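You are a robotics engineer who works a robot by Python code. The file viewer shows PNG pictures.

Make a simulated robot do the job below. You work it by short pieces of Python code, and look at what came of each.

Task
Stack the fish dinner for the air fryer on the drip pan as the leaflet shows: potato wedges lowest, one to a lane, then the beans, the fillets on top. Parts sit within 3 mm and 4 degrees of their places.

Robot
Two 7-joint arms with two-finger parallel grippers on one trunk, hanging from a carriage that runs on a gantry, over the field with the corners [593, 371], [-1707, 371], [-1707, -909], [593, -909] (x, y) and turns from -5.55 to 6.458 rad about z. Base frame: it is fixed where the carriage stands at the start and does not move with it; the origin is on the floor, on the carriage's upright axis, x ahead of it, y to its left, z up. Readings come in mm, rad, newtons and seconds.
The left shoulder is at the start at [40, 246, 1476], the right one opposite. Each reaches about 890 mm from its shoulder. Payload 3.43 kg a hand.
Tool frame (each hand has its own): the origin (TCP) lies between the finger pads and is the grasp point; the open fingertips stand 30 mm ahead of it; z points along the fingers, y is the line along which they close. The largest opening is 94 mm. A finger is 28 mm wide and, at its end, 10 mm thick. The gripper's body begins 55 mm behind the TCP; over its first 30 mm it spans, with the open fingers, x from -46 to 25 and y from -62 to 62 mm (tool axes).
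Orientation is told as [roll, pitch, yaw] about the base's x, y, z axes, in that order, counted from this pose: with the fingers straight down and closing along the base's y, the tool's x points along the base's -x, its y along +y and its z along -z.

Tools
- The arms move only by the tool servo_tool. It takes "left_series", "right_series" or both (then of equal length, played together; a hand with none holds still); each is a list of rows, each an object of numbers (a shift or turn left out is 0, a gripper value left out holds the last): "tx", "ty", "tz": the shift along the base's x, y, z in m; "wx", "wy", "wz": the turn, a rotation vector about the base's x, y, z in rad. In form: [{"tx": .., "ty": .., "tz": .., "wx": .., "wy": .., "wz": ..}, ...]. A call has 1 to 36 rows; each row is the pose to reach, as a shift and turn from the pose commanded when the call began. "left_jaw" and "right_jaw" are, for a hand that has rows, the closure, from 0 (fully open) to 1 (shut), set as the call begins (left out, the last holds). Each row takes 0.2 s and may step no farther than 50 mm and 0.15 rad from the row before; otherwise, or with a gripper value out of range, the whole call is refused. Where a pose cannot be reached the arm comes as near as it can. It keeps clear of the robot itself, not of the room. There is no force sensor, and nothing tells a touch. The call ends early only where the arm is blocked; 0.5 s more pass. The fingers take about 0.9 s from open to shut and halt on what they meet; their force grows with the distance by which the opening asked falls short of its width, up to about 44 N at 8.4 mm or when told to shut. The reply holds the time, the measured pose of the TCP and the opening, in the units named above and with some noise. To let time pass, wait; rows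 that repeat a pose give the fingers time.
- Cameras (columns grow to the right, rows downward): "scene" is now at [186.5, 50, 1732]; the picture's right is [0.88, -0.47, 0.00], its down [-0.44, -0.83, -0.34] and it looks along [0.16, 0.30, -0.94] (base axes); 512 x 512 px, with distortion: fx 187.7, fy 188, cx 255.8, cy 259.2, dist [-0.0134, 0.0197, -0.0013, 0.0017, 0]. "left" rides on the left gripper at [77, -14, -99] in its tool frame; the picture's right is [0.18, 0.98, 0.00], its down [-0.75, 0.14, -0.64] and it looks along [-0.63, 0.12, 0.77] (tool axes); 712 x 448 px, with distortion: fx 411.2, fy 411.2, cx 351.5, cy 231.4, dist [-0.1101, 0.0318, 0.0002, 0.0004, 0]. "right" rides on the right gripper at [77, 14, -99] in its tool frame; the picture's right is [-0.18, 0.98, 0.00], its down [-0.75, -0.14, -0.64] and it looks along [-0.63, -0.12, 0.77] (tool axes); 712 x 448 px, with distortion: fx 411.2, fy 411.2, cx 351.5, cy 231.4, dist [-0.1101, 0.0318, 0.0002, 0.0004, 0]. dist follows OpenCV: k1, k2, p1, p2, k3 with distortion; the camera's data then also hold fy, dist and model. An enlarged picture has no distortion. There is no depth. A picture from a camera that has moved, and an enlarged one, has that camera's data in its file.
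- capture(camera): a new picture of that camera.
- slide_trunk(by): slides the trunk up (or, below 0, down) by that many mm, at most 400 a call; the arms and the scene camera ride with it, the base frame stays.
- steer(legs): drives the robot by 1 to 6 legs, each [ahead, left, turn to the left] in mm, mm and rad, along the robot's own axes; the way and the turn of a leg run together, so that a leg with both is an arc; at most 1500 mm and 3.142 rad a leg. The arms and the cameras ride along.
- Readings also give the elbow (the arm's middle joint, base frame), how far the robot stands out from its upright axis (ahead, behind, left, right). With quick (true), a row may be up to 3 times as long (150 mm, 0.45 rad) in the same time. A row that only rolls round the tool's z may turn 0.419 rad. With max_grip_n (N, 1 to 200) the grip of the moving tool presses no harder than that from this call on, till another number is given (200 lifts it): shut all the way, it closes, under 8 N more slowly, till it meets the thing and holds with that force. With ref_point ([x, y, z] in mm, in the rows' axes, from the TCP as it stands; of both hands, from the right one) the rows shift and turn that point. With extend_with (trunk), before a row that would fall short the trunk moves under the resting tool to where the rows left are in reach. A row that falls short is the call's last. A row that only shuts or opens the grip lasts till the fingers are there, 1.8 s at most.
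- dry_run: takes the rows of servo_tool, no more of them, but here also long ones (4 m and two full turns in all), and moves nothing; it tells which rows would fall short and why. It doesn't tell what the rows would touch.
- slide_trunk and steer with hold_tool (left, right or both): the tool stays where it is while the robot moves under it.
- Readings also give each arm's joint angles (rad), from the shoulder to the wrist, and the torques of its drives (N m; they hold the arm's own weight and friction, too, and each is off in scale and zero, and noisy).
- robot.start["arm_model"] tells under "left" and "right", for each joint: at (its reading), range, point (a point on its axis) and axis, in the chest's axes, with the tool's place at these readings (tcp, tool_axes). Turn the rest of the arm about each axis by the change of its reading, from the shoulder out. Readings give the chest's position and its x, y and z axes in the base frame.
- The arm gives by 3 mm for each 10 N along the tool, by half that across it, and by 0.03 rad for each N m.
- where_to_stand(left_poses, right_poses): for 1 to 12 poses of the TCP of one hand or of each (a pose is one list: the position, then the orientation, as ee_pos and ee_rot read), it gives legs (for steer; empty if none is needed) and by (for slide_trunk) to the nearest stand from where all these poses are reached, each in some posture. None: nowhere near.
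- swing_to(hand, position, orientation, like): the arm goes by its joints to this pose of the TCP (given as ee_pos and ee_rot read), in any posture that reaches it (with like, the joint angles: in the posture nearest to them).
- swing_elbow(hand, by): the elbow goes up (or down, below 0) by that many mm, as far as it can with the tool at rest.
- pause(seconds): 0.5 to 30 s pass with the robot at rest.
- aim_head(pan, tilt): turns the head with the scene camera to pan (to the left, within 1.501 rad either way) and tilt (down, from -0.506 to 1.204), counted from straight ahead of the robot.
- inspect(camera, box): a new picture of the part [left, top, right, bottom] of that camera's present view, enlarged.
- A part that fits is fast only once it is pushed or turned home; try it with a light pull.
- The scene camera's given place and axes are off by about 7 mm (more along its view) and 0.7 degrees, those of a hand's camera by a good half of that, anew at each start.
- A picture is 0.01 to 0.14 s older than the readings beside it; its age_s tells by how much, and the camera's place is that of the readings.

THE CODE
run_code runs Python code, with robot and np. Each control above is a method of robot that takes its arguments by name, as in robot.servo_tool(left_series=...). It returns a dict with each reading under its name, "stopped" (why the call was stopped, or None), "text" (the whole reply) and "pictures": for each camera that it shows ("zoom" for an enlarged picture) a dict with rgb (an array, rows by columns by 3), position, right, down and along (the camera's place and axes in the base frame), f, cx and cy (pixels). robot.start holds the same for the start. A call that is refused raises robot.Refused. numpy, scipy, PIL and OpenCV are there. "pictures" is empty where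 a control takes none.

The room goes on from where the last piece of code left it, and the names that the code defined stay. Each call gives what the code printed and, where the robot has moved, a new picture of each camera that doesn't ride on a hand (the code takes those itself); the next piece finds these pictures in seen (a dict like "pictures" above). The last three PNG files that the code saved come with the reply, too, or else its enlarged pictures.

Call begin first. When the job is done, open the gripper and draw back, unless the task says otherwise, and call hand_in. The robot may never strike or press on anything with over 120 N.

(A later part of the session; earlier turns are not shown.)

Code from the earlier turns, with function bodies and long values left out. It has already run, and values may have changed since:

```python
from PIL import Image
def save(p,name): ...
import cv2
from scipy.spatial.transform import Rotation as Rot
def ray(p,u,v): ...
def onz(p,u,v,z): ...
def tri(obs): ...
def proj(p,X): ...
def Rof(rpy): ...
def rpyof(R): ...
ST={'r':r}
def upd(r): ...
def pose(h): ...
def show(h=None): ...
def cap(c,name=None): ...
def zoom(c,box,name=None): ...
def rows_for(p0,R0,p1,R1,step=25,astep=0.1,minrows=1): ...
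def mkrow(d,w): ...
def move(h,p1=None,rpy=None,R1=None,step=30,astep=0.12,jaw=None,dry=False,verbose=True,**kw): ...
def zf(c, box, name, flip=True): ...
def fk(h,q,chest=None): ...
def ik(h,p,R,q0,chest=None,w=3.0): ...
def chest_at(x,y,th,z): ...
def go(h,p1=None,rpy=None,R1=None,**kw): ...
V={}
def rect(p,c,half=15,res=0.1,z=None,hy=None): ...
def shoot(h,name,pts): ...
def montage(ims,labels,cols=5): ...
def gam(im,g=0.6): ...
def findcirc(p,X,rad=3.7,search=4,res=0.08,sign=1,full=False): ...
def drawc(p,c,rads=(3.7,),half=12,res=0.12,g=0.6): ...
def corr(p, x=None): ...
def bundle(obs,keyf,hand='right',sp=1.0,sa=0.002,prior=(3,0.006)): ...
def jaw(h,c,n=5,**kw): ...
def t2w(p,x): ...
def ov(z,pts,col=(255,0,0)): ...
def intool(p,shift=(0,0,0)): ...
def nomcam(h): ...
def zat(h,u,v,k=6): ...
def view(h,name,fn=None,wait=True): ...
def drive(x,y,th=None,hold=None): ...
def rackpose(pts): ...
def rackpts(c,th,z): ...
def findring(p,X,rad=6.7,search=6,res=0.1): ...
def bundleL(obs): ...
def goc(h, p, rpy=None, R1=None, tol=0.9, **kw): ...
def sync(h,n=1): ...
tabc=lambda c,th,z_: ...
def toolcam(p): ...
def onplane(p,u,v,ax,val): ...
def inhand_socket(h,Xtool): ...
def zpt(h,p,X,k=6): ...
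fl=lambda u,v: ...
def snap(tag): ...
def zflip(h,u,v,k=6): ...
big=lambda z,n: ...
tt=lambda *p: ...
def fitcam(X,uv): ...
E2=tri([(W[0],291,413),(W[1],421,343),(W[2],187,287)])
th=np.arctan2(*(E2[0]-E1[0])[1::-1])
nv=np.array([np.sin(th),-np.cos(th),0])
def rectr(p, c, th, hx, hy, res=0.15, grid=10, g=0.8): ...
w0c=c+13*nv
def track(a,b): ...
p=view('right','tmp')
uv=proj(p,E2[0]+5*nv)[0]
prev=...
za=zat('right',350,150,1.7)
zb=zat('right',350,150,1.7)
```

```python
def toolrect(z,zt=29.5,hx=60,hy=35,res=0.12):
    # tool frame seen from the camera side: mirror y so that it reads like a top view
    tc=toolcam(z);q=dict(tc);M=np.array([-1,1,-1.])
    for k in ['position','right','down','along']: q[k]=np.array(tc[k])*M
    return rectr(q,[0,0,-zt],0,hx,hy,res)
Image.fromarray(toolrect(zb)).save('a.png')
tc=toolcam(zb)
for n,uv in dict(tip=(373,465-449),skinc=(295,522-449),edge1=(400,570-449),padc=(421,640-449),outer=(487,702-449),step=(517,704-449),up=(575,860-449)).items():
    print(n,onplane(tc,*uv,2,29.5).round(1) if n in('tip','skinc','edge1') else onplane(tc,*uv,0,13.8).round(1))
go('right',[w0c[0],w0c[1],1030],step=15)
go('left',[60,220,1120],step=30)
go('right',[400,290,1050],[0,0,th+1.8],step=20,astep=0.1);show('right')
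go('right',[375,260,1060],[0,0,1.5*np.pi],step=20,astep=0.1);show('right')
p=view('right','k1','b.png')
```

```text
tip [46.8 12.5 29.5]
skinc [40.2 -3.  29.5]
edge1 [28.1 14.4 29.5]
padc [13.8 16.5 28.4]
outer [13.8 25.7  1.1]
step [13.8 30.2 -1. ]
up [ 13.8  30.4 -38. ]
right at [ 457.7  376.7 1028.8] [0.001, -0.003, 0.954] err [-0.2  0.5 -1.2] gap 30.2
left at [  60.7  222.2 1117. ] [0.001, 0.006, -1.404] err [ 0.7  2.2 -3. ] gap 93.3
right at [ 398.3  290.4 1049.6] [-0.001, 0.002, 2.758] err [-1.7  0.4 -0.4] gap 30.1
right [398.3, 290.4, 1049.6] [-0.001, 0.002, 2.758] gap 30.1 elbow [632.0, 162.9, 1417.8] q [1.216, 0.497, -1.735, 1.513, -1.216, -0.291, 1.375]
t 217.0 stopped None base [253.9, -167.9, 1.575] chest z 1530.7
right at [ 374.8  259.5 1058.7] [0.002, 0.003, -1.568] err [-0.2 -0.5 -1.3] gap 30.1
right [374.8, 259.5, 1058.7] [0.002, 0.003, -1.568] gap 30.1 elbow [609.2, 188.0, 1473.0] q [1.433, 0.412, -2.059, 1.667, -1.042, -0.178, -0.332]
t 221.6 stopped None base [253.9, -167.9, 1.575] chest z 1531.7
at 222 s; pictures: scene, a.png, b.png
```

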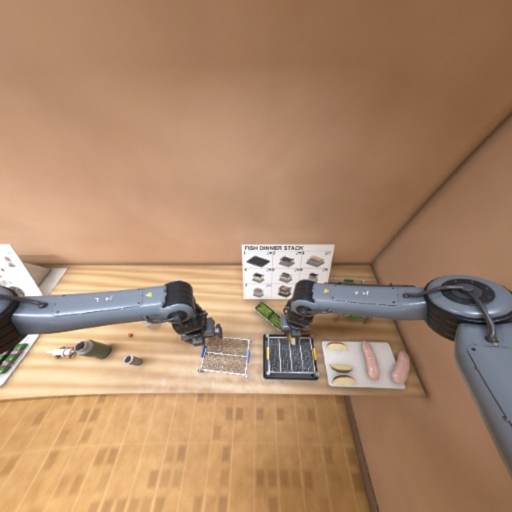

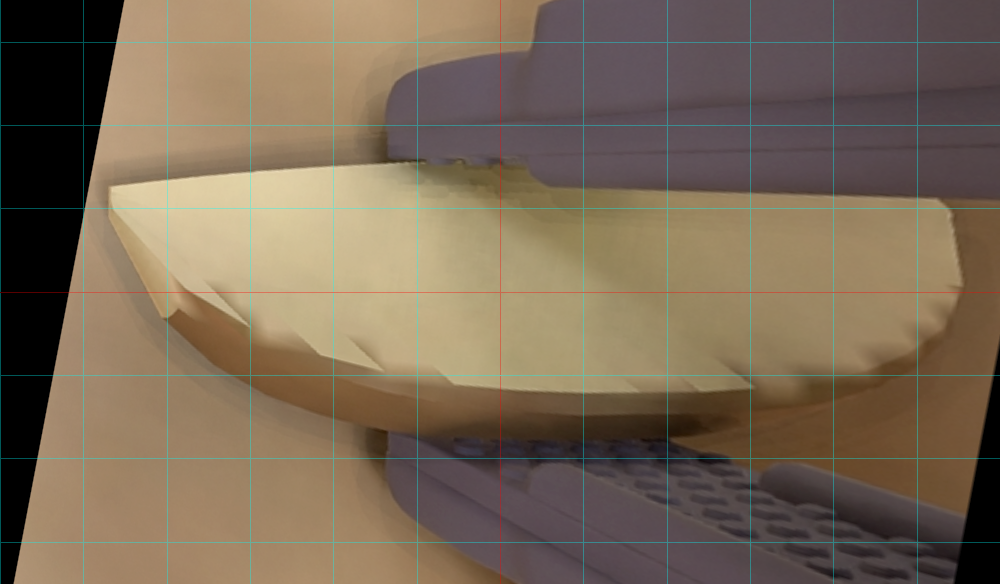

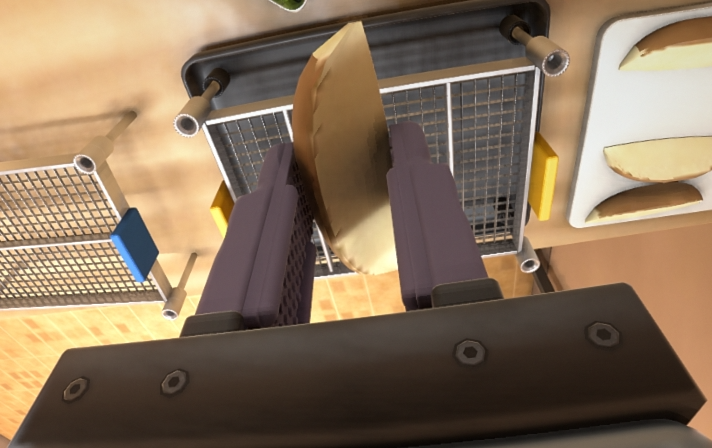

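```python
Kc=np.array([379.,189.]);KS=rackpts(Kc,-0.012,956.5)
OBS=[]
shoot('right','k1',KS)
go('right',[330,250,1030],step=20);shoot('right','k2',KS)
go('right',[425,250,1030],step=20);shoot('right','k3',KS)
def ringall(OBS,search=6):
    for o in OBS:
        o['c'],o['s']=findring(o['z'],o['X'],search=search); o['uv']=proj(o['z'],o['c'])[0]; print(o['view'],o['pt'],(o['c']).round(2),round(o['s'],2))
    Image.fromarray(montage([drawc(o['z'],o['c'],(6.8,),g=1) for o in OBS],[f"{i} {o['view']} {o['pt']}" for i,o in enumerate(OBS)])).save('a.png')
ringall(OBS)
Image.fromarray(np.vstack([V[n]['rgb'] for n in ['k2','k3']])).save('b.png')
```

```text
right at [ 329.7  249.  1028.7] [0.002, 0.003, -1.569] err [-0.3 -1.  -1.3] gap 30.1
right at [ 423.3  251.7 1030.4] [0.0, 0.003, -1.568] err [-1.7  1.7  0.4] gap 30.1
k1 A [476.31 114.72 956.5 ] 0.28
k1 B [277.82 120.69 956.5 ] 0.18
k1 C [478.08 255.31 956.5 ] 0.46
k1 D [287.99 257.18 956.5 ] 0.58
k2 A [476.71 116.02 956.5 ] 0.4
k2 C [479.58 255.61 956.5 ] 0.21
k2 D [288.09 257.38 956.5 ] 0.51
k3 A [469.11 118.32 956.5 ] 0.11
k3 C [476.98 255.71 956.5 ] 0.22
k3 D [286.29 258.68 956.5 ] 0.5
at 226 s; pictures: scene, a.png, b.png
```

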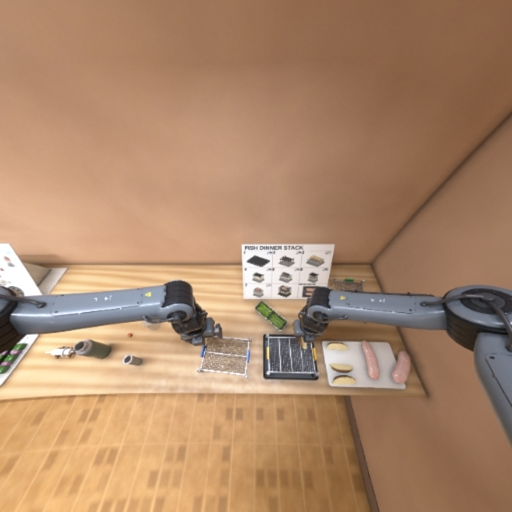

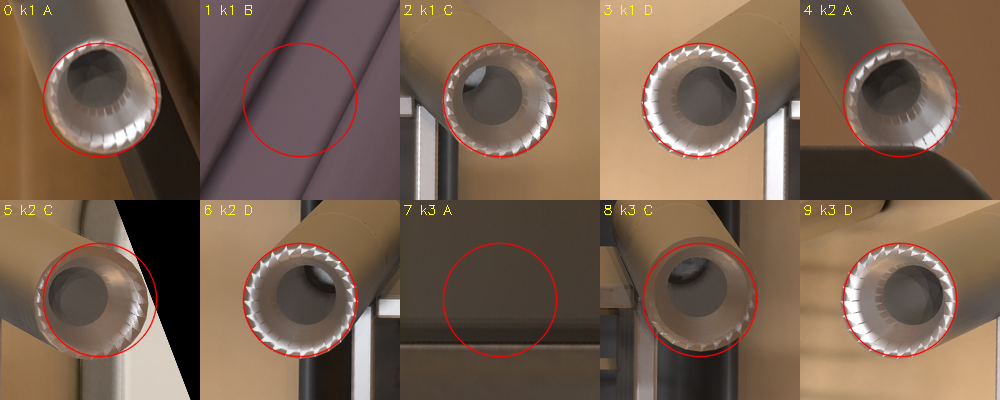

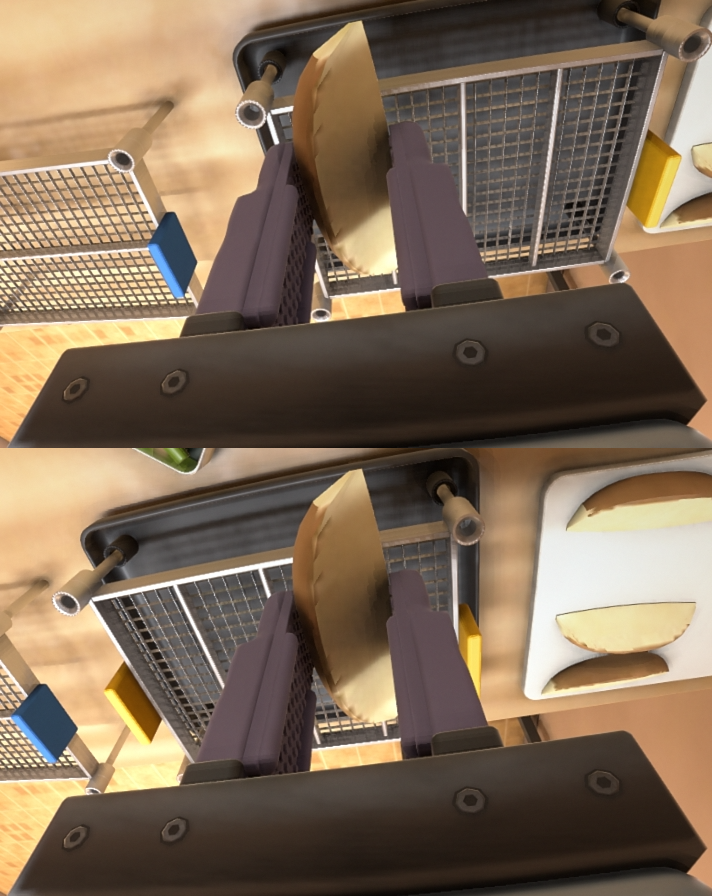

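```python
Kc=np.array([382.5,186.8]);Kth=-0.012
def k2w(x,y,z): 
    c,s=np.cos(Kth),np.sin(Kth);return np.array([Kc[0]+c*x-s*y,Kc[1]+s*x+c*y,z])
def place_pose(lane_x,zc,inhand,tilt,psi=1.5*np.pi,dyaw=0,y=0):
    R=Rot.from_rotvec([0,tilt,0]).as_matrix()@Rof([0,0,psi+Kth+dyaw])
    return k2w(lane_x,y,zc)-R@np.array([inhand[0],inhand[1],30.]),R
P,R=place_pose(-65.3,975,(-1.7,-0.5),0.14);print(P)
go('right',P+[0,0,15],R1=R,step=20);go('right',P,R1=R,step=10)
try:
    go('left',[190,90,1080],[0,0,np.pi/2-0.6],step=30)
    go('left',[285,30,1030],[0,-0.3,np.pi/2-0.2],step=30)
except RuntimeError as e: print(e)
show()
pl=view('left','o1');pr=view('right','o2')
Image.fromarray(np.vstack([pl['rgb'][::-1,::-1],pr['rgb']])).save('a.png')
```

```text
[ 321.90626726  189.27745894 1004.63386674]
right at [ 320.1  188.7 1019.7] [-0.142, -0.002, -1.58] err [-1.8 -0.6  0.1] gap 30.1
right at [ 320.4  189.  1003.1] [-0.142, -0.002, -1.58] err [-1.5 -0.3 -1.5] gap 30.1
left at [ 189.3   89.2 1080. ] [0.003, 0.001, 0.972] err [-0.7 -0.8  0. ] gap 93.3
left hand would fall short: row 3, 4, 5 (row 3: joint 5, 7 at its end (1 is at the shoulder); short by 13.0 mm and 0.052 rad; another posture of the arm reaches the last pose; with extend_with the robot looks for a place from which the rows are in reach)
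left [189.3, 89.2, 1080.0] [0.003, 0.001, 0.972] gap 93.3 elbow [-64.9, 188.6, 1434.1] q [1.311, 0.29, -1.988, 2.086, -1.258, -0.454, 2.747]
right [320.1, 188.8, 1003.1] [-0.142, -0.002, -1.58] gap 30.1 elbow [600.7, 173.9, 1420.7] q [1.271, 0.391, -2.079, 1.726, -0.846, -0.325, -0.307]
t 233.0 stopped None base [253.8, -167.9, 1.575] chest z 1531.1
at 234 s; pictures: scene, a.png
```

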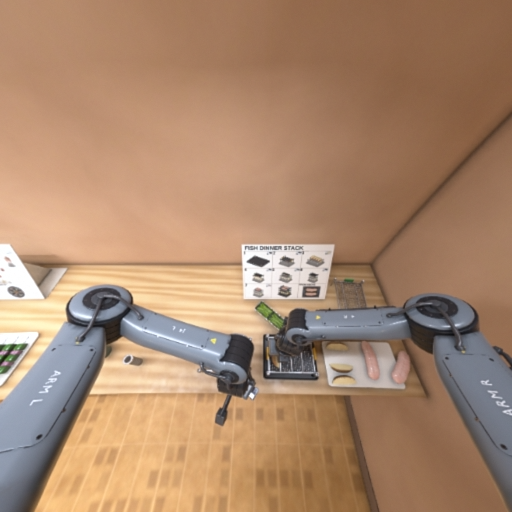

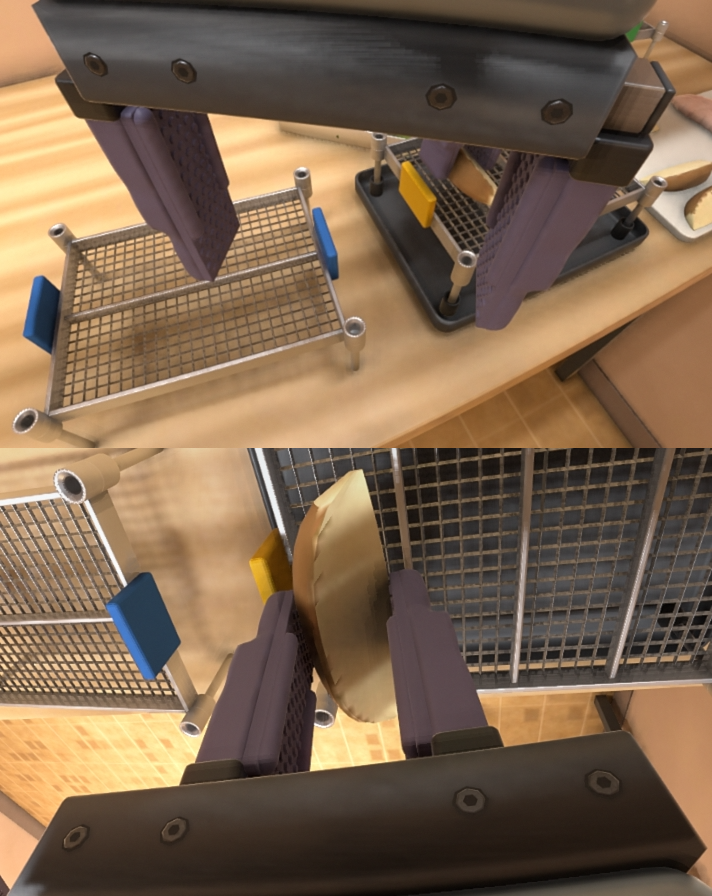

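```python
def polyl(im,p,pts,col=(255,0,0),closed=False,sc=1):
    pts=np.array(pts,float)
    if closed: pts=np.vstack([pts,pts[:1]])
    D=np.vstack([np.linspace(a,b,8) for a,b in zip(pts[:-1],pts[1:])])
    uv=(proj(p,D)+0.5)*sc-0.5
    cv2.polylines(im,[np.round(uv*16).astype(np.int32)],False,col,1,cv2.LINE_AA,4)
def drawrack(p,zs=957.5,kind='y',sc=2):
    im=cv2.resize(gam(p['rgb'],.8),None,fx=sc,fy=sc,interpolation=cv2.INTER_CUBIC)
    polyl(im,p,[k2w(a*90.2,b*65,zs-10) for a,b in[(-1,-1),(1,-1),(1,1),(-1,1)]],closed=True,sc=sc)
    if kind=='y':
        for x in(-44.35,0,44.35): polyl(im,p,[k2w(x,-63.5,zs-15),k2w(x,63.5,zs-15)],sc=sc)
    for a in(-1,1):
        polyl(im,p,[k2w(a*x,y,zs+8) for x,y in[(91.8,-22),(98.4,-22),(98.4,22),(91.8,22)]],closed=True,sc=sc)
        for b in(-1,1): polyl(im,p,[k2w(a*94.5+6.8*np.cos(t),b*69.4+6.8*np.sin(t),zs) for t in np.linspace(0,2*np.pi,17)],sc=sc)
    return im
z=zat('right',400,140,1.5)
Image.fromarray(drawrack(z)).save('a.png')
```

```text
at 234 s; pictures: a.png
```

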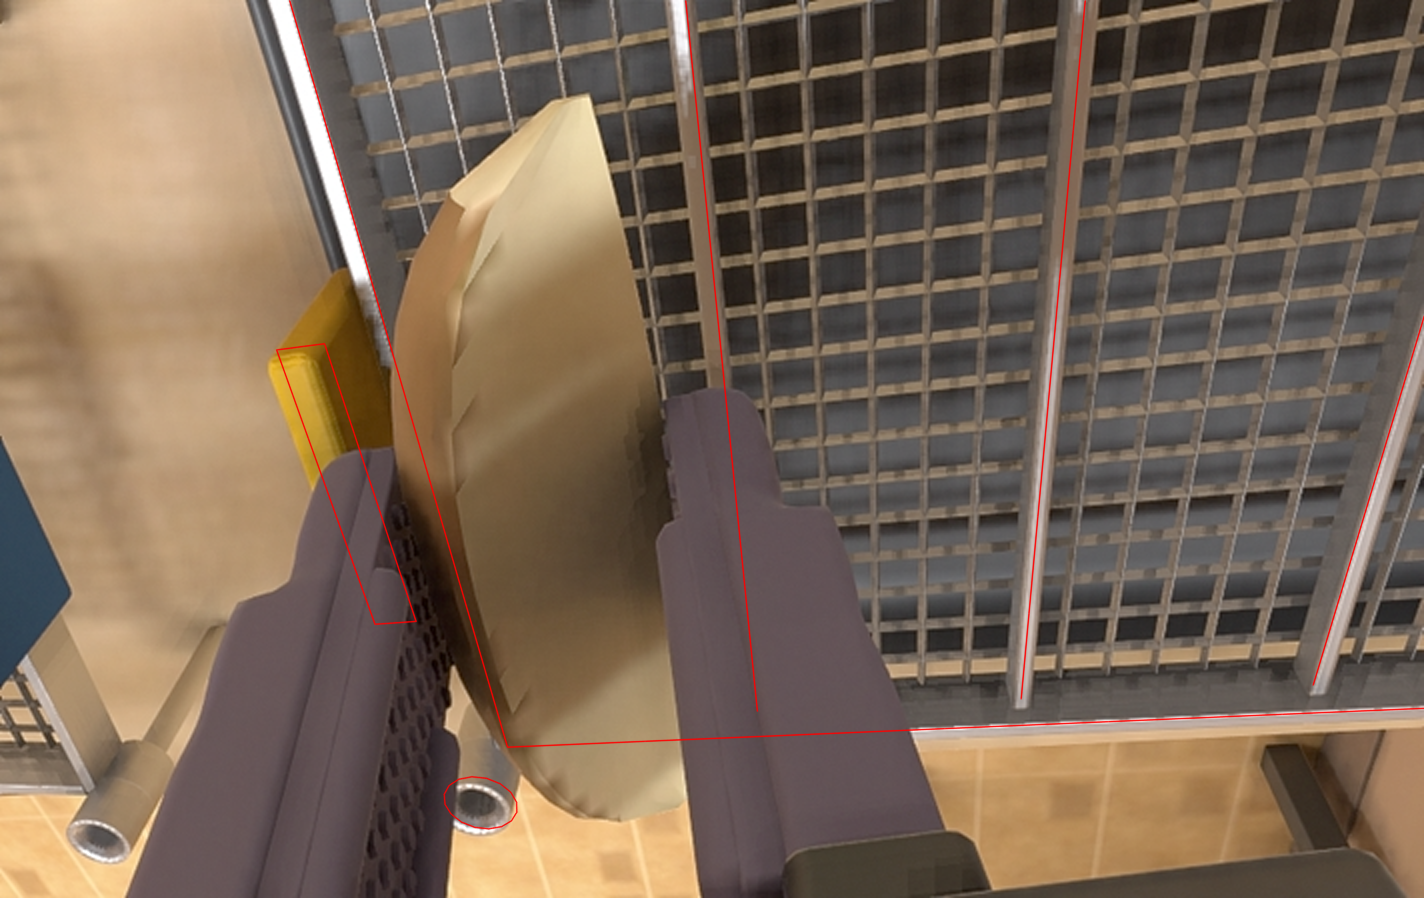

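```python
def tq(h): return np.array(ST['r'][h+'_joint torques'])
def descend(h,P,R,dzs,thr=0.3,verbose=True):
    t0=None
    for dz in dzs:
        go(h,np.array(P)+[0,0,dz],R1=R,step=4,verbose=False); t=tq(h)
        if t0 is None: t0=t
        if verbose: print(dz,ST['r'][h+'_ee_pos'],t[[0,2,4,5,6]])
        if np.abs(t-t0)[4:6].max()>thr: print('touch at',dz); return dz
    return None
P,R=place_pose(-64.3,946,(-1.7,-0.5),0.14);print(P)
d=descend('right',P,R,[24,18,12,6,4,3,2,1,0])
view('right','tmp');z=zat('right',370,170,1.5);Image.fromarray(drawrack(z)).save('a.png')
view('left','tmp');save(zpt('left',V['tmp'],k2w(-80,0,950),5),'b.png')
```

```text
[322.90619526 189.26545923 975.63386674]
24 [322.7, 189.2, 998.6] [18.37 10.05  0.29  0.19  0.15]
18 [322.9, 186.8, 992.9] [19.24  8.8   0.37  0.    0.17]
12 [323.1, 188.9, 986.2] [19.09  9.62  0.35  0.02  0.16]
6 [322.1, 188.9, 980.0] [18.83  9.56  0.34  0.05  0.14]
4 [321.6, 188.3, 978.8] [19.05  9.5   0.37  0.05  0.18]
3 [321.9, 188.3, 977.5] [19.19  9.61  0.17  0.1   0.26]
2 [321.8, 188.5, 977.4] [18.32  8.59  0.17 -0.09  0.26]
1 [321.7, 188.5, 977.3] [17.71  9.14  0.52  0.09  0.17]
0 [321.7, 188.5, 977.3] [16.82  8.18  0.49 -0.15  0.19]
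touch at 0
at 240 s; pictures: scene, a.png, b.png
```

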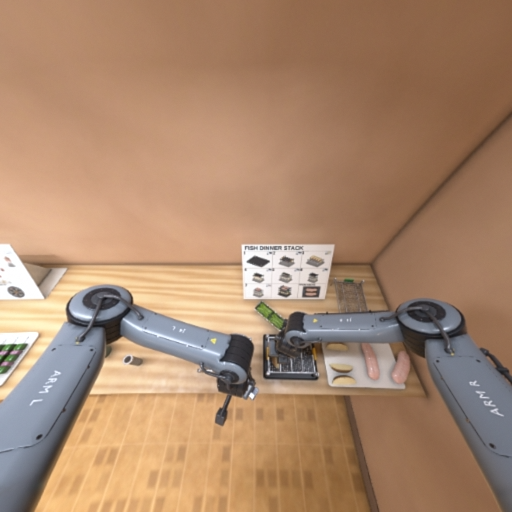

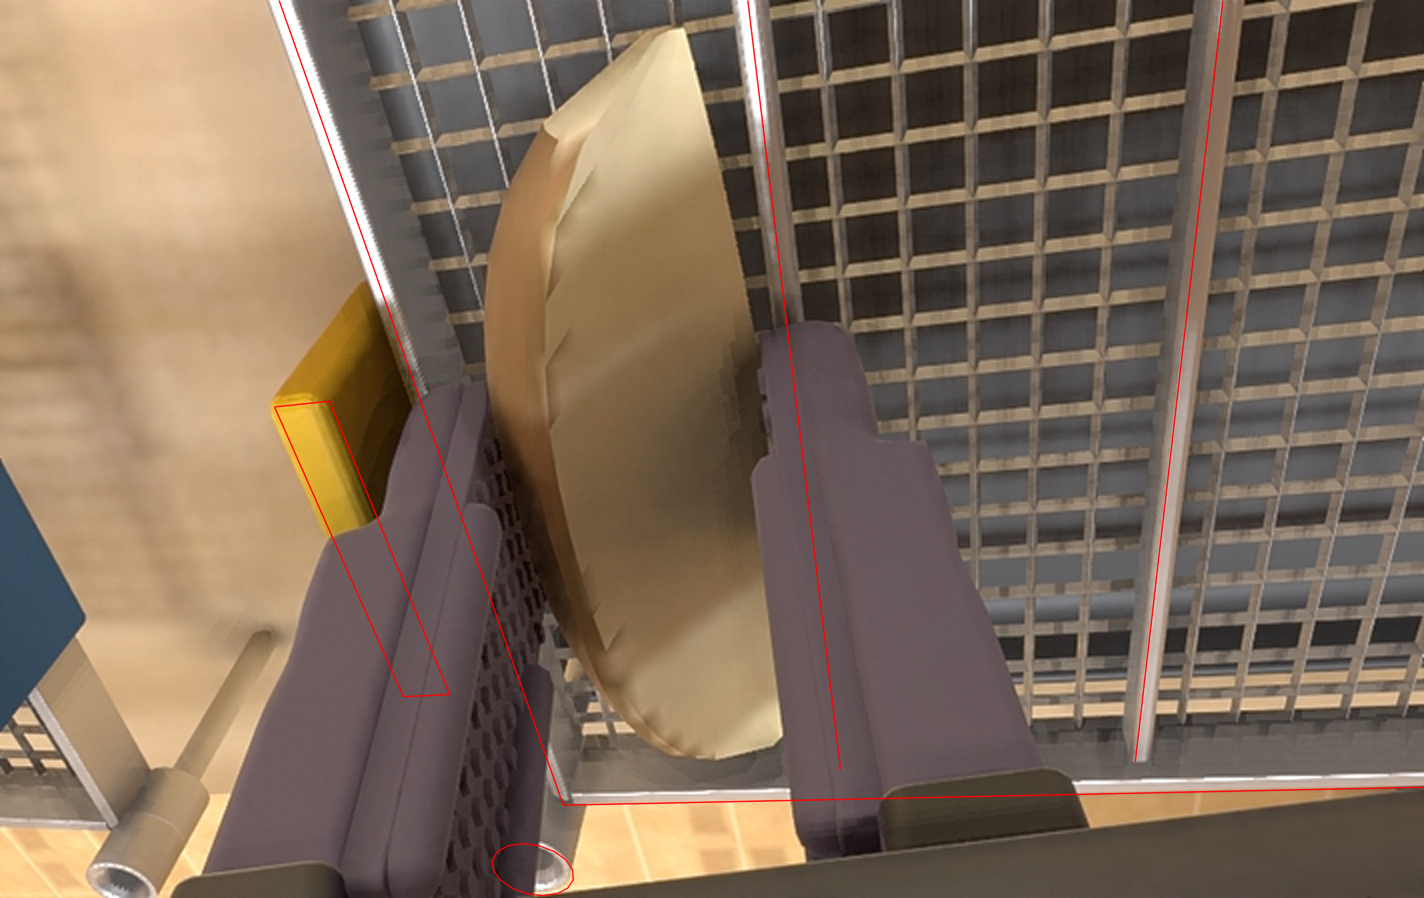

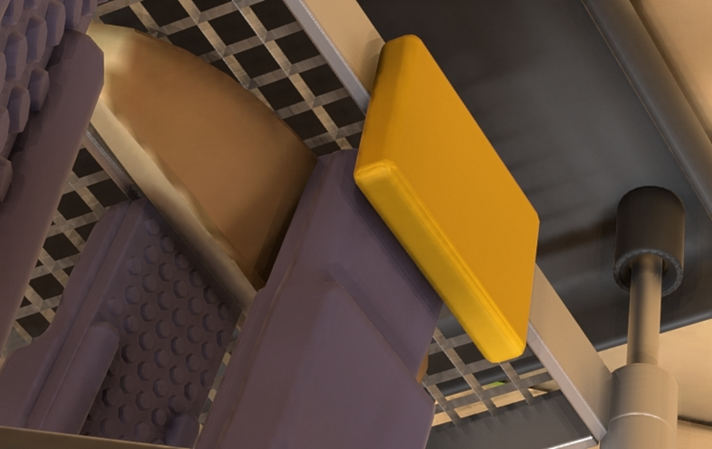

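```python
def w2k(X):
    c,s=np.cos(Kth),np.sin(Kth);d=np.array(X[:2])-Kc;return np.array([c*d[0]+s*d[1],-s*d[0]+c*d[1],X[2]])
for n,uv,zz in [('near',(342.3,14.3),946.3),('far',(390.5,372),946.3),('div',(372,5),945),('div',(392,150),945),('frame front',(330,399),947.5),('frameL',(140,5),947.5),('sockB',(270,434),957.5)]:
    print(n,w2k(onz(z,*uv,zz)).round(1))
go('right',P+[0,0,3.3],R1=R);print(tq('right'))
```

```text
near [-50.3  47.9 946.3]
far [-52.4 -53.5 946.3]
div [-44.5  48.3 945. ]
div [-44.  18. 945.]
frame front [-73.3 -64.  947.5]
frameL [-90.4  56.1 947.5]
sockB [-93.  -69.1 957.5]
right at [322.2 190.  977.7] [-0.142, -0.002, -1.58] err [-0.7  0.7 -1.2] gap 30.1
[18.84 -0.19  9.6   1.87  0.4   0.14  0.19]
at 241 s; pictures: scene
```

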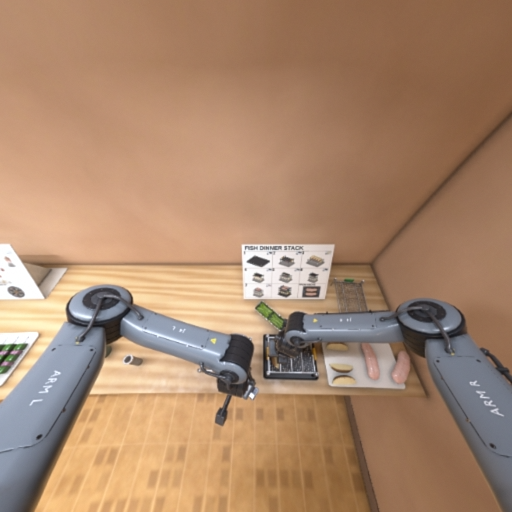

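```python
P=P+[-1.8,0.3,3.3];go('right',P,R1=R);print(tq('right'))
jaw('right',1-35/94,n=6);print(tq('right'))
view('right','tmp');za=zat('right',370,170,1.5)
go('right',P-R[:,2]*30,R1=R,step=6)
go('right',k2w(-55,25,1020),[0,0,1.5*np.pi],step=15,jaw=0)
p=view('right','c1');zb=zpt('right',p,k2w(-66,0,935),1.8)
Image.fromarray(drawrack(za,sc=1)).save('a.png')
Image.fromarray(drawrack(zb)).save('b.png')
```

```text
right at [319.9 188.1 978.2] [-0.142, -0.002, -1.58] err [-1.2 -1.5 -0.7] gap 30.1
[18.71 -0.48 10.01  1.57  0.2   0.08  0.26]
right gap 34.8 None
[18.57 -1.43 10.74  2.68  0.85  0.47  0.14]
right at [ 323.9  189.2 1008.7] [-0.141, -0.002, -1.581] err [-1.4 -0.4  0.1] gap 35.1
right at [ 326.3  213.8 1020. ] [0.004, -0.001, -1.573] err [-1.5  1.3  0. ] gap 93.5
at 247 s; pictures: scene, a.png, b.png
```

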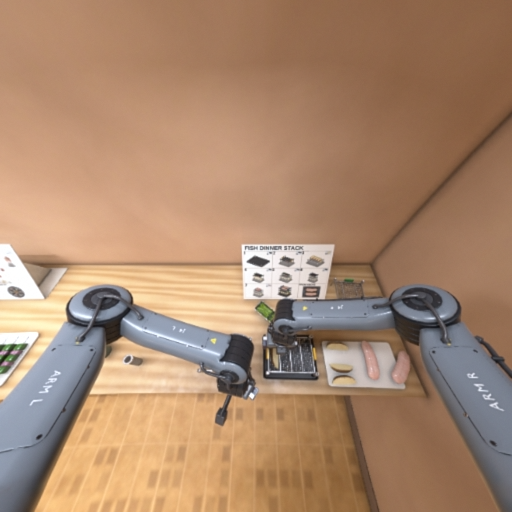

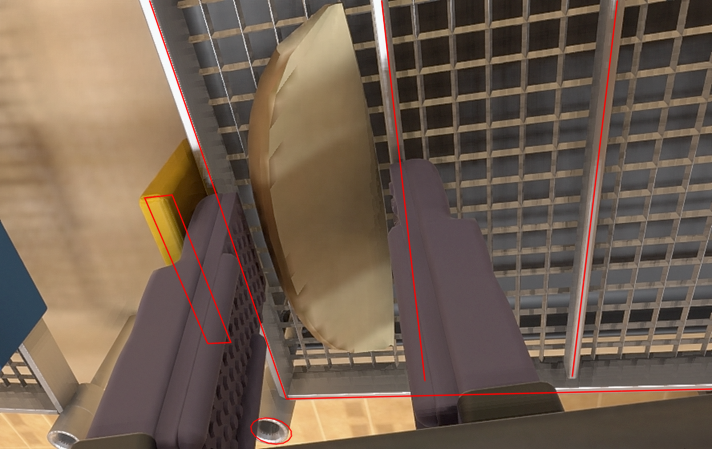

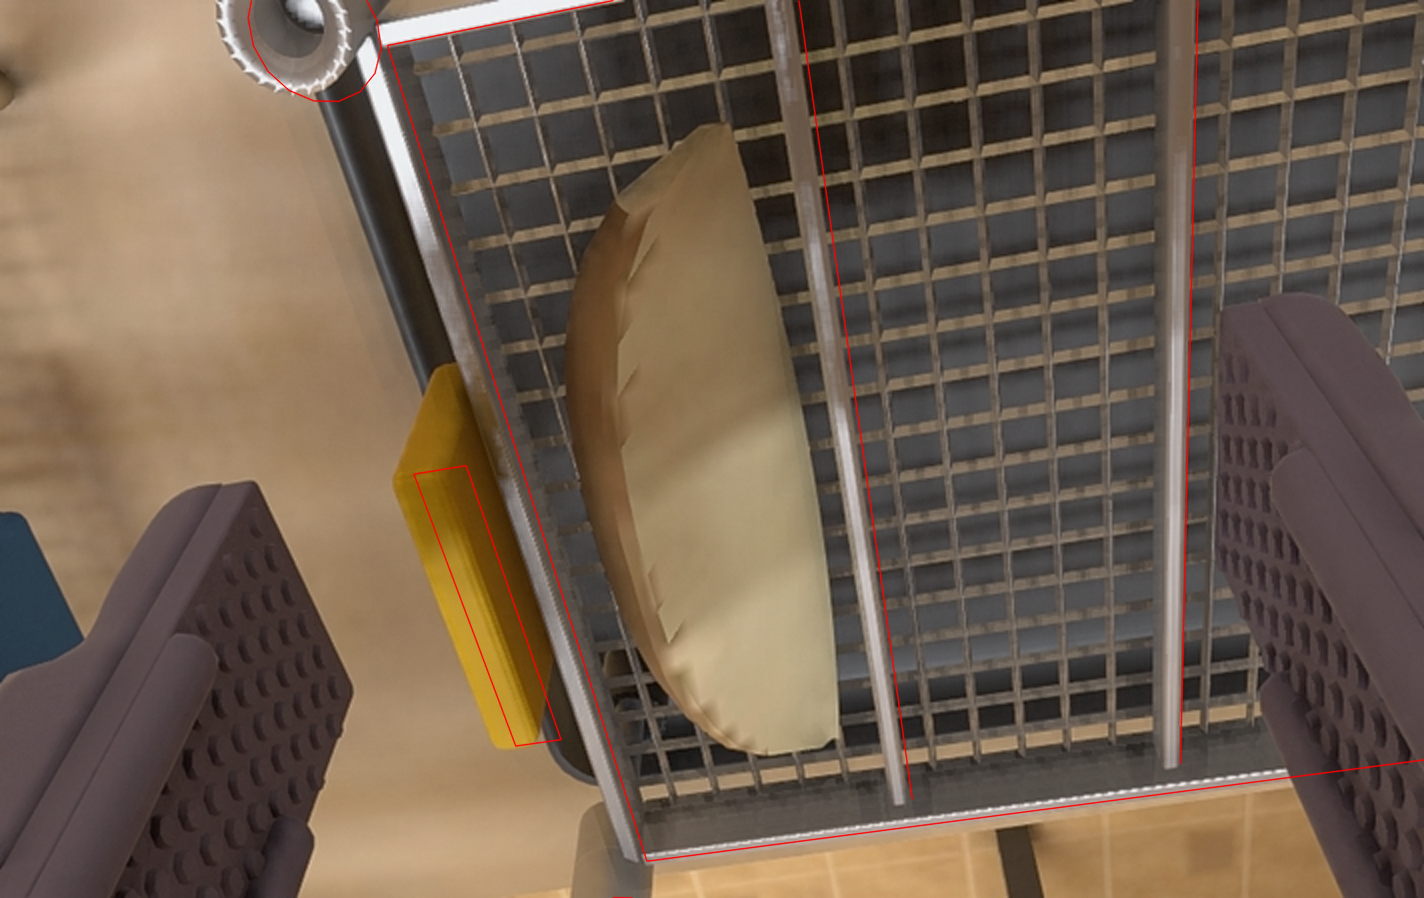

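```python
b2=lambda u,v:((u+.5)/2-.5,(v+.5)/2-.5)
for zz in (932,934,936):
    a=w2k(onz(zb,*b2(731,124),zz));b=w2k(onz(zb,*b2(838,739),zz));print(zz,a.round(1),b.round(1),np.linalg.norm(a-b).round(1))
for n,uv,zz in [('div',(780,5),945),('div',(899,803),945),('div2',(1176,400),945),('div2',(1171,766),945),('frameL',(370,50),947.5),('frameL',(632,855),947.5),('frame back',(450,22),947.5),('frame front',(900,825),947.5),('sockD',(287,25),957.5)]:
    print(n,w2k(onz(zb,*b2(*uv),zz)).round(1))
Image.fromarray(rectr(zb,k2w(-66.5,0,934),Kth,40,70,0.15)).save('a.png')
```

```text
932 [-55.   45.5 932. ] [-55.5 -57.1 932. ] 102.6
934 [-54.8  46.1 934. ] [-55.4 -55.4 934. ] 101.5
936 [-54.7  46.7 936. ] [-55.2 -53.7 936. ] 100.4
div [-46.4  60.7 945. ]
div [-46.6 -61.8 945. ]
div2 [ -2.2   4.2 945. ]
div2 [ -2.1 -61.5 945. ]
frameL [-92.2  64.8 947.5]
frameL [-92.3 -63.3 947.5]
frame back [-82.6  66.  947.5]
frame front [-46.9 -64.4 947.5]
sockD [-97.   70.6 957.5]
at 247 s; pictures: a.png
```

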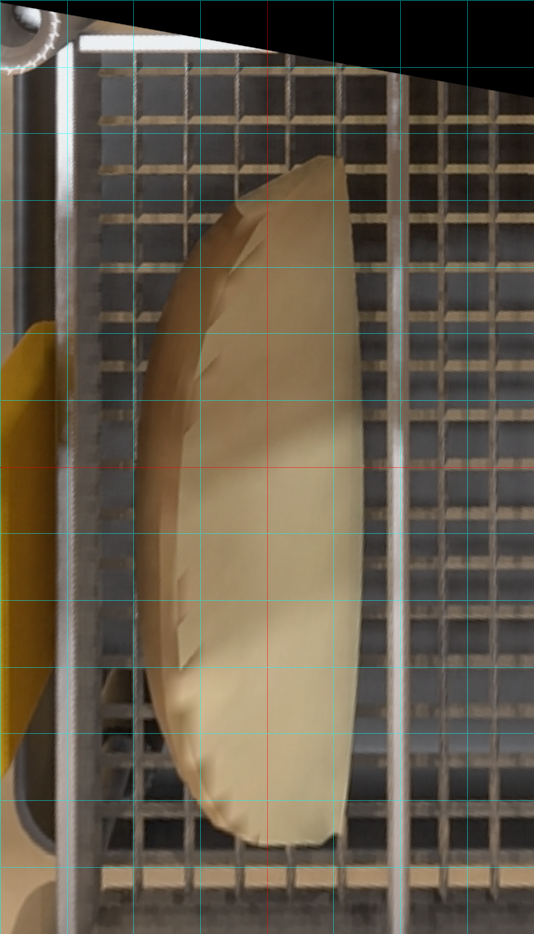

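```python
go('left',[120,150,1120],[0,0,0.5],step=30)
go('right',[560,190,1060],[0,0,1.25*np.pi],step=30)
go('right',[610,160,1050],[0,0.2,np.pi],step=30);show('right')
p=view('right','b1');B1=zpt('right',p,[600,160,892],1.4)
go('right',[590,200,1050],[0,0.15,1.5*np.pi-0.15],step=30);show('right')
p=view('right','b2');B2=zpt('right',p,[600,150,892],1.4)
Image.fromarray(np.vstack([B1['rgb'],B2['rgb']])).resize((1068,1347),Image.LANCZOS).save('a.png')
```

```text
left at [ 118.2  150.3 1120.3] [0.001, -0.003, 0.502] err [-1.8  0.3  0.3] gap 93.3
right at [ 559.9  188.8 1059.5] [-0.001, -0.002, -2.356] err [-0.1 -1.2 -0.5] gap 93.5
right at [ 609.4  159.2 1049.9] [-0.005, 0.199, -3.14] err [-0.6 -0.8 -0.1] gap 93.5
right [609.4, 159.2, 1049.9] [-0.005, 0.199, -3.14] gap 93.5 elbow [773.5, 60.6, 1471.8] q [1.37, 1.038, -2.084, 1.997, -1.134, -0.487, 0.941]
t 251.6 stopped None base [253.9, -167.9, 1.575] chest z 1524.0
right at [ 589.9  200.3 1049.8] [0.0, 0.153, -1.721] err [-0.1  0.3 -0.2] gap 93.5
right [589.9, 200.3, 1049.8] [0.0, 0.153, -1.721] gap 93.5 elbow [788.8, 40.5, 1478.3] q [1.379, 1.105, -2.107, 1.974, -0.831, -0.457, -0.679]
t 255.0 stopped None base [253.9, -167.9, 1.575] chest z 1530.4
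at 255 s; pictures: scene, a.png
```

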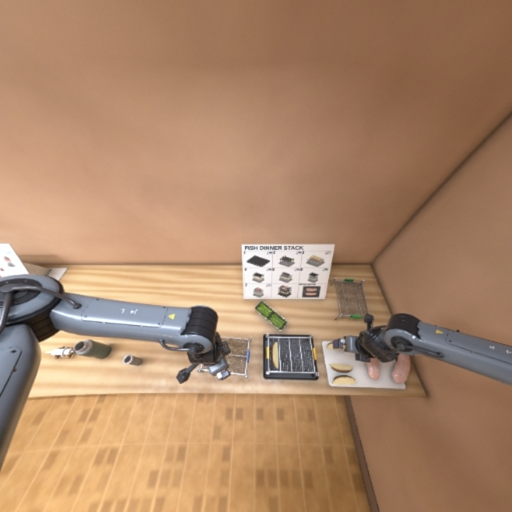

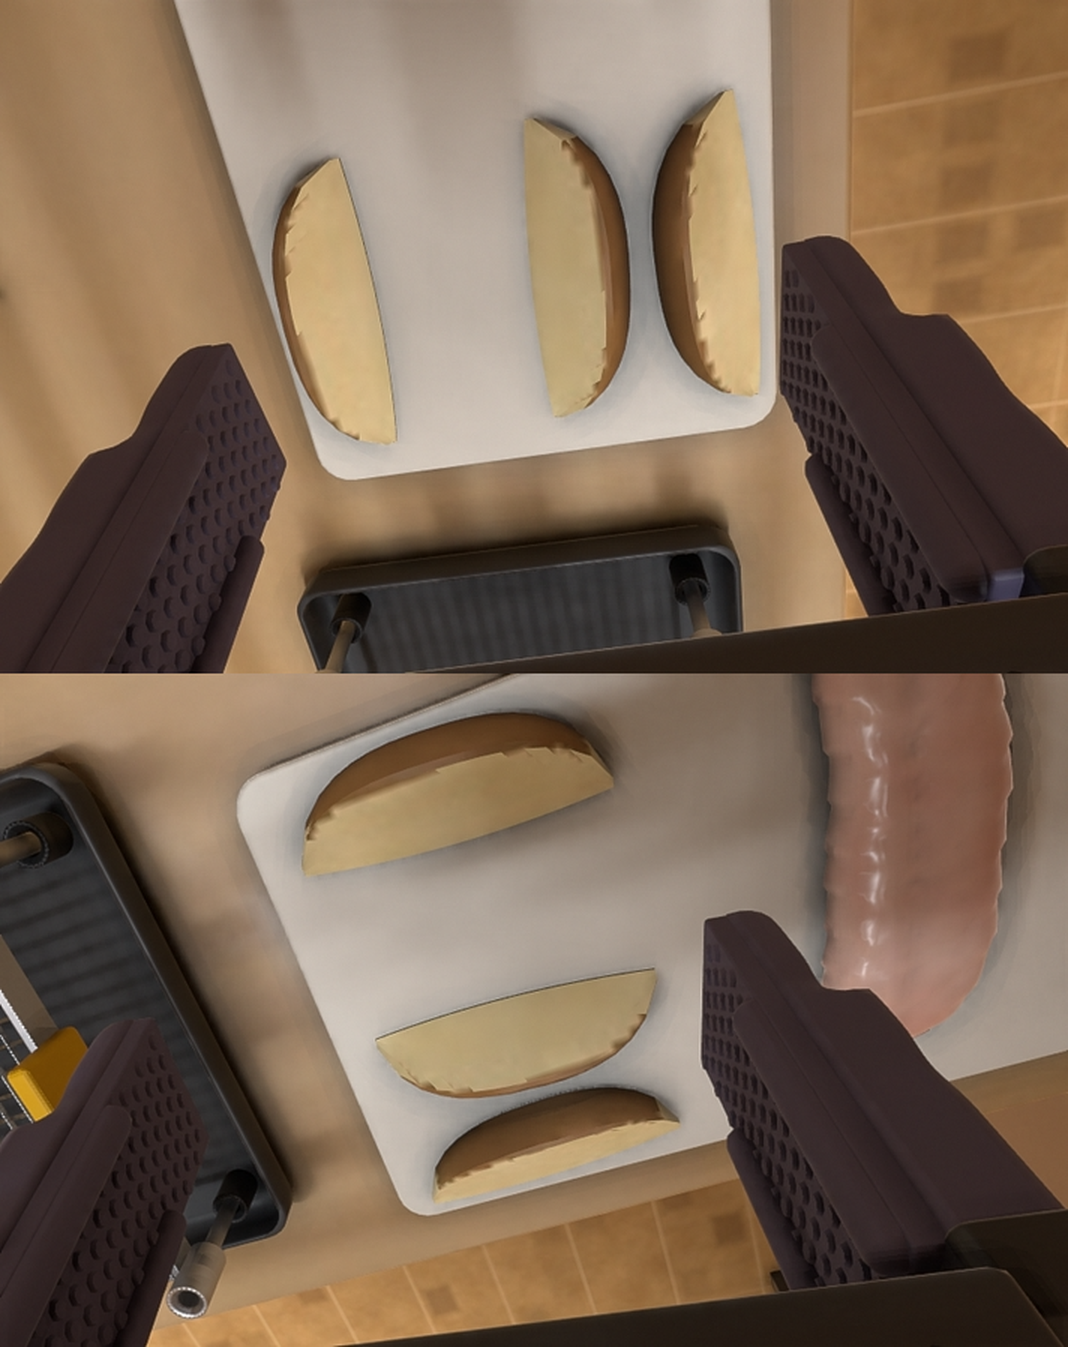

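```python
s1=lambda u,v:((u+.5)/1.5-.5,(v+.5)/1.5-.5)
s2=lambda u,v:((u+.5)/1.5-.5,(v+.5)/1.5-.5-449)
WE={}
for n,(a1,a2,b1,b2_) in {'w1':((339,158),(612,787),(396,441),(307,876)),'w2':((526,118),(655,968),(555,417),(376,1040)),'w3':((733,90),(679,1121),(757,395),(436,1203))}.items():
    A=tri([(B1,*s1(*a1)),(B2,*s2(*a2))]);B=tri([(B1,*s1(*b1)),(B2,*s2(*b2_))]);WE[n]=(A[0],B[0])
    print(n,A,B,np.linalg.norm(A[0]-B[0]).round(1),np.arctan2(*(A[0]-B[0])[1::-1]))
print('board',tri([(B1,*s1(332,474)),(B2,*s2(241,789))]),tri([(B1,*s1(770,420)),(B2,*s2(415,1213))]))
Image.fromarray(np.hstack([rectr(B1,[590,150,889],0,70,100,0.2),rectr(B2,[590,150,889],0,70,100,0.2)])).save('a.png')
```

```text
w1 (array([646.03808139, 212.88406951, 891.23910744]), [0.8, 0.8]) (array([548.93742764, 219.04808708, 892.76692715]), [0.5, 0.5]) 97.3 -0.06339563503838576
w2 (array([647.25568258, 153.48259869, 889.85183253]), [0.4, 0.4]) (array([549.05435823, 159.90874655, 892.31050681]), [0.3, 0.3]) 98.4 -0.06534533740795186
w3 (array([644.21720664,  91.07082167, 887.05771976]), [0.1, 0.1]) (array([546.88067566,  88.98674682, 894.39605945]), [0.2, 0.2]) 97.6 0.021407753549495187
board (array([538.50767743, 248.19570213, 889.03258286]), [0.2, 0.2]) (array([535.73320343,  84.43954445, 891.08500115]), [0.5, 0.5])
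at 255 s; pictures: a.png
```

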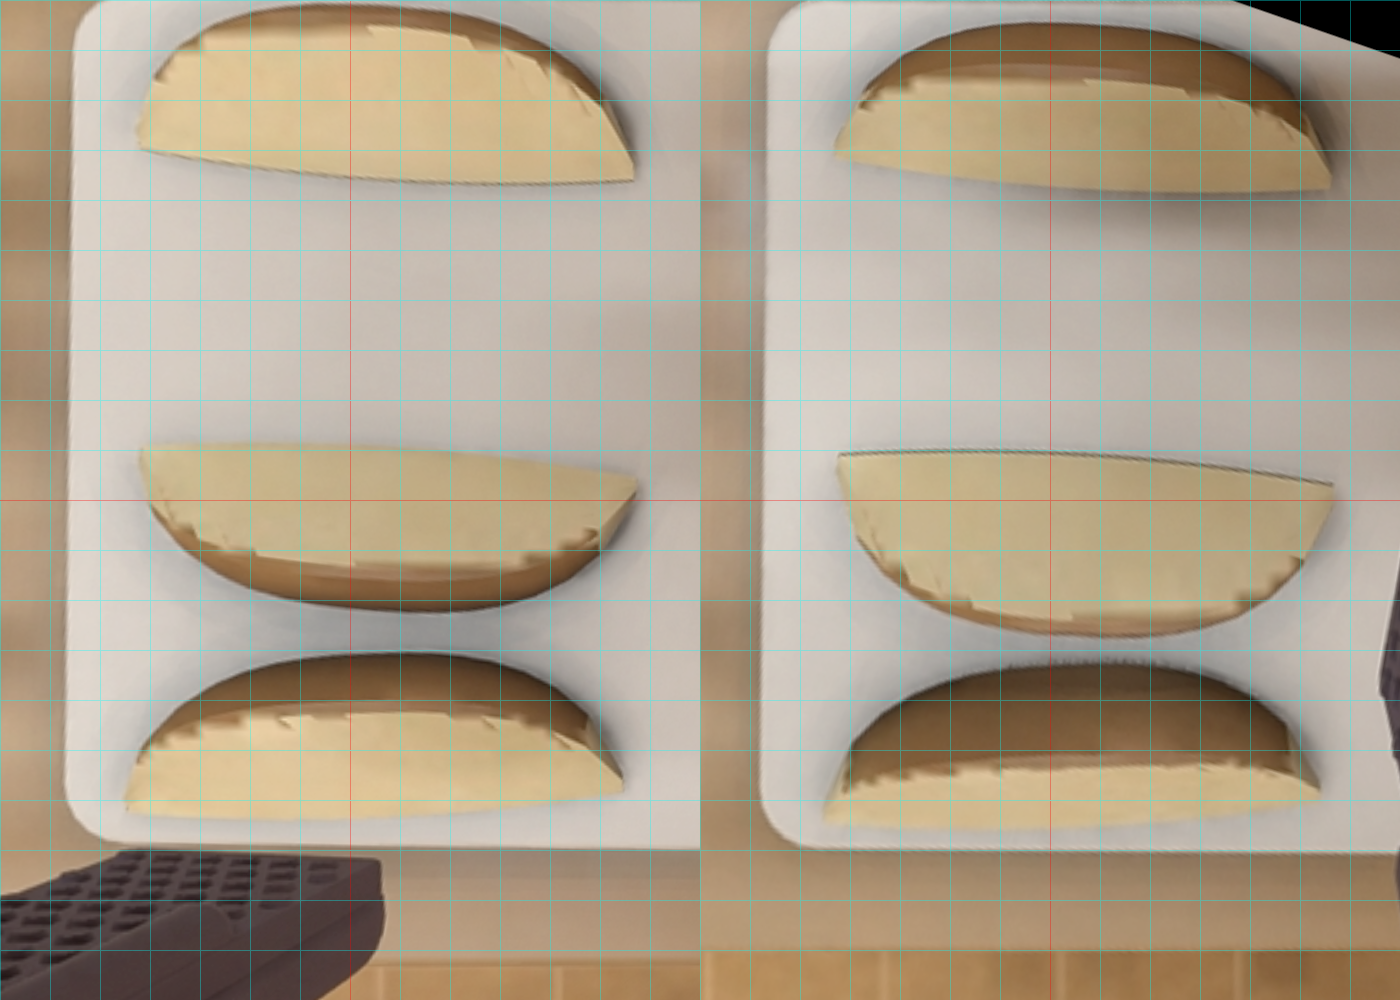

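```python
def wedge_pose(A,B,skin_sign):
    # A,B chord ends; returns centre and yaw with the thin edge at tool +y
    d=(A-B)[:2];d/=np.linalg.norm(d);n=np.array([-d[1],d[0]])*skin_sign
    c=(A+B)[:2]/2+13*n;return c,np.arctan2(n[0],-n[1])%(2*np.pi)
c,psi=wedge_pose(*WE['w1'],1);print(c,psi)
def Rt(psi,tilt=0.015): return Rof([0,0,psi])@Rot.from_rotvec([tilt,0,0]).as_matrix()
R=Rt(psi);print(R[:,1])
go('right',[c[0],c[1],990],R1=R,step=25,jaw=1-42/94);go('right',[c[0],c[1],945],R1=R,step=10);show('right')
p=view('right','tmp');z=zat('right',350,140,1.6)
Image.fromarray(rectr(z,[c[0],c[1],891],psi,65,35,0.12)).save('a.png');save(z,'b.png')
```

```text
[598.31134584 228.9399635 ] 3.0781970185514074
[-0.06334605 -0.9978789  -0.01499944]
right at [598.4 230.1 989. ] [-0.019, -0.004, 3.076] err [ 0.1  1.2 -1. ] gap 50.8
right at [596.5 229.4 944.5] [-0.017, -0.004, 3.076] err [-1.8  0.5 -0.5] gap 42.5
right [596.5, 229.4, 944.5] [-0.017, -0.004, 3.076] gap 42.5 elbow [738.4, 75.1, 1407.4] q [1.056, 0.89, -1.895, 1.499, -0.799, -0.272, 0.623]
t 260.5 stopped None base [253.9, -167.9, 1.575] chest z 1530.5
at 261 s; pictures: scene, a.png, b.png
```

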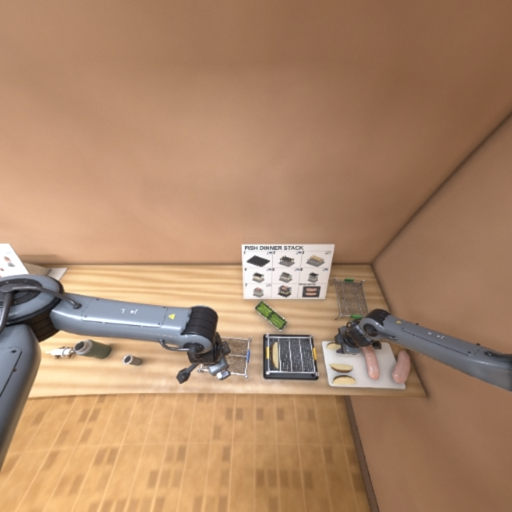

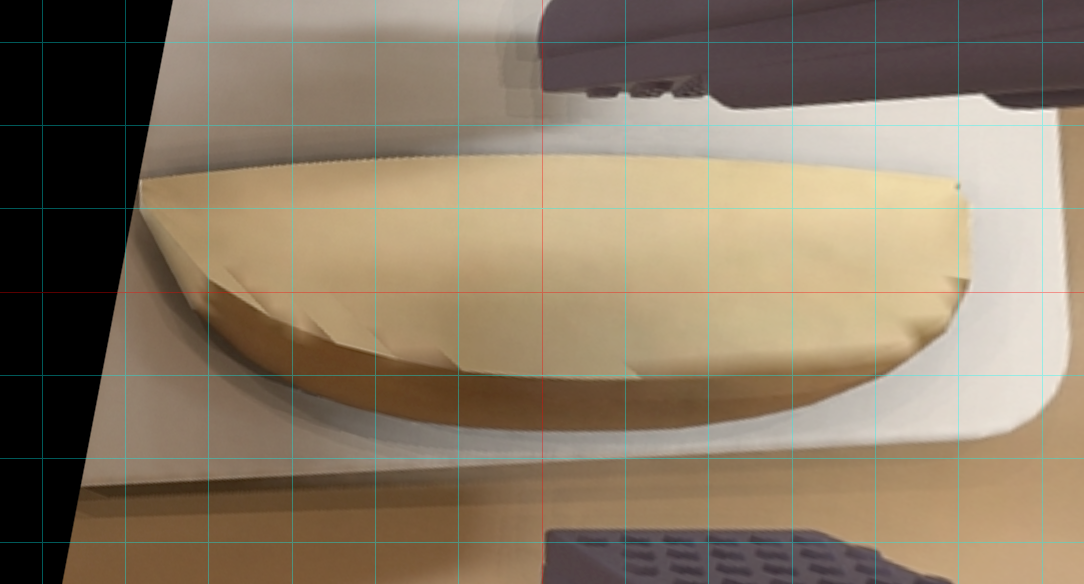

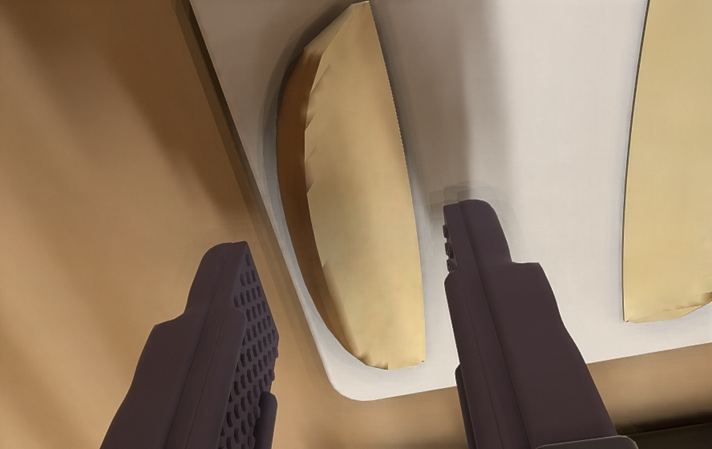

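```python
def touchdown(h,P,R,z0,z1,step=1.0):
    prev=None;frozen=0;T=[]
    for z_ in np.arange(z0,z1-1e-6,-step):
        go(h,[P[0],P[1],z_],R1=R,step=5,verbose=False);pz=ST['r'][h+'_ee_pos'];t=tq(h);T.append(t)
        print(z_,pz,t[[0,1,2,3,4,5]])
        if prev is not None and np.linalg.norm(np.array(pz)-prev)<0.45: frozen+=1
        else: frozen=0
        prev=np.array(pz)
        if frozen>=2: return z_+2*step
    return None
zt=touchdown('right',c,R,923,914);print(zt)
```

```text
923.0 [597.4, 228.1, 921.6] [16.11  4.28  8.58  0.51  0.07 -0.06]
922.0 [596.8, 229.5, 920.7] [16.79  4.89  8.61  1.08  0.06  0.06]
921.0 [596.7, 229.5, 920.7] [ 1.659e+01  4.810e+00  8.260e+00  6.400e-01 -4.000e-02  1.000e-02]
920.0 [598.1, 228.6, 921.1] [ 1.609e+01  3.920e+00  8.340e+00  5.400e-01  3.000e-02 -1.000e-02]
919.0 [598.1, 228.7, 921.0] [15.02  4.44  7.7  -0.57  0.32 -0.18]
918.0 [598.1, 228.8, 920.9] [14.42  4.14  7.73 -0.85  0.5  -0.32]
920.0
at 265 s; pictures: scene
```

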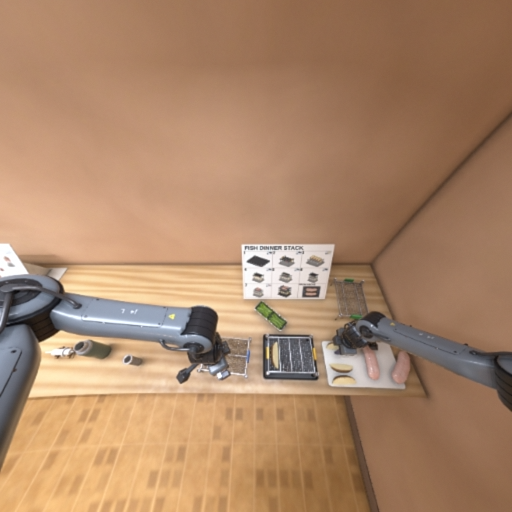

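```python
def grip_lift(c,R,zg,name='a.png'):
    go('right',[c[0],c[1],zg],R1=R,verbose=False)
    jaw('right',1,n=8,max_grip_n=10)
    view('right','tmp');za=zat('right',350,150,1.5)
    go('right',[c[0],c[1],zg+15],R1=R,step=3)
    view('right','tmp');zb=zat('right',350,150,1.5);print('gap',ST['r']['right_finger_gap'])
    Image.fromarray(np.vstack([toolrect(za,28),toolrect(zb,28)])).save(name);return zb
zh=grip_lift(c,R,920.0)
```

```text
right gap 30.0 None
right at [599.1 228.9 934.1] [-0.011, -0.001, 3.081] err [ 0.8 -0.  -0.9] gap 30.0
gap 30.0
at 270 s; pictures: scene, a.png
```

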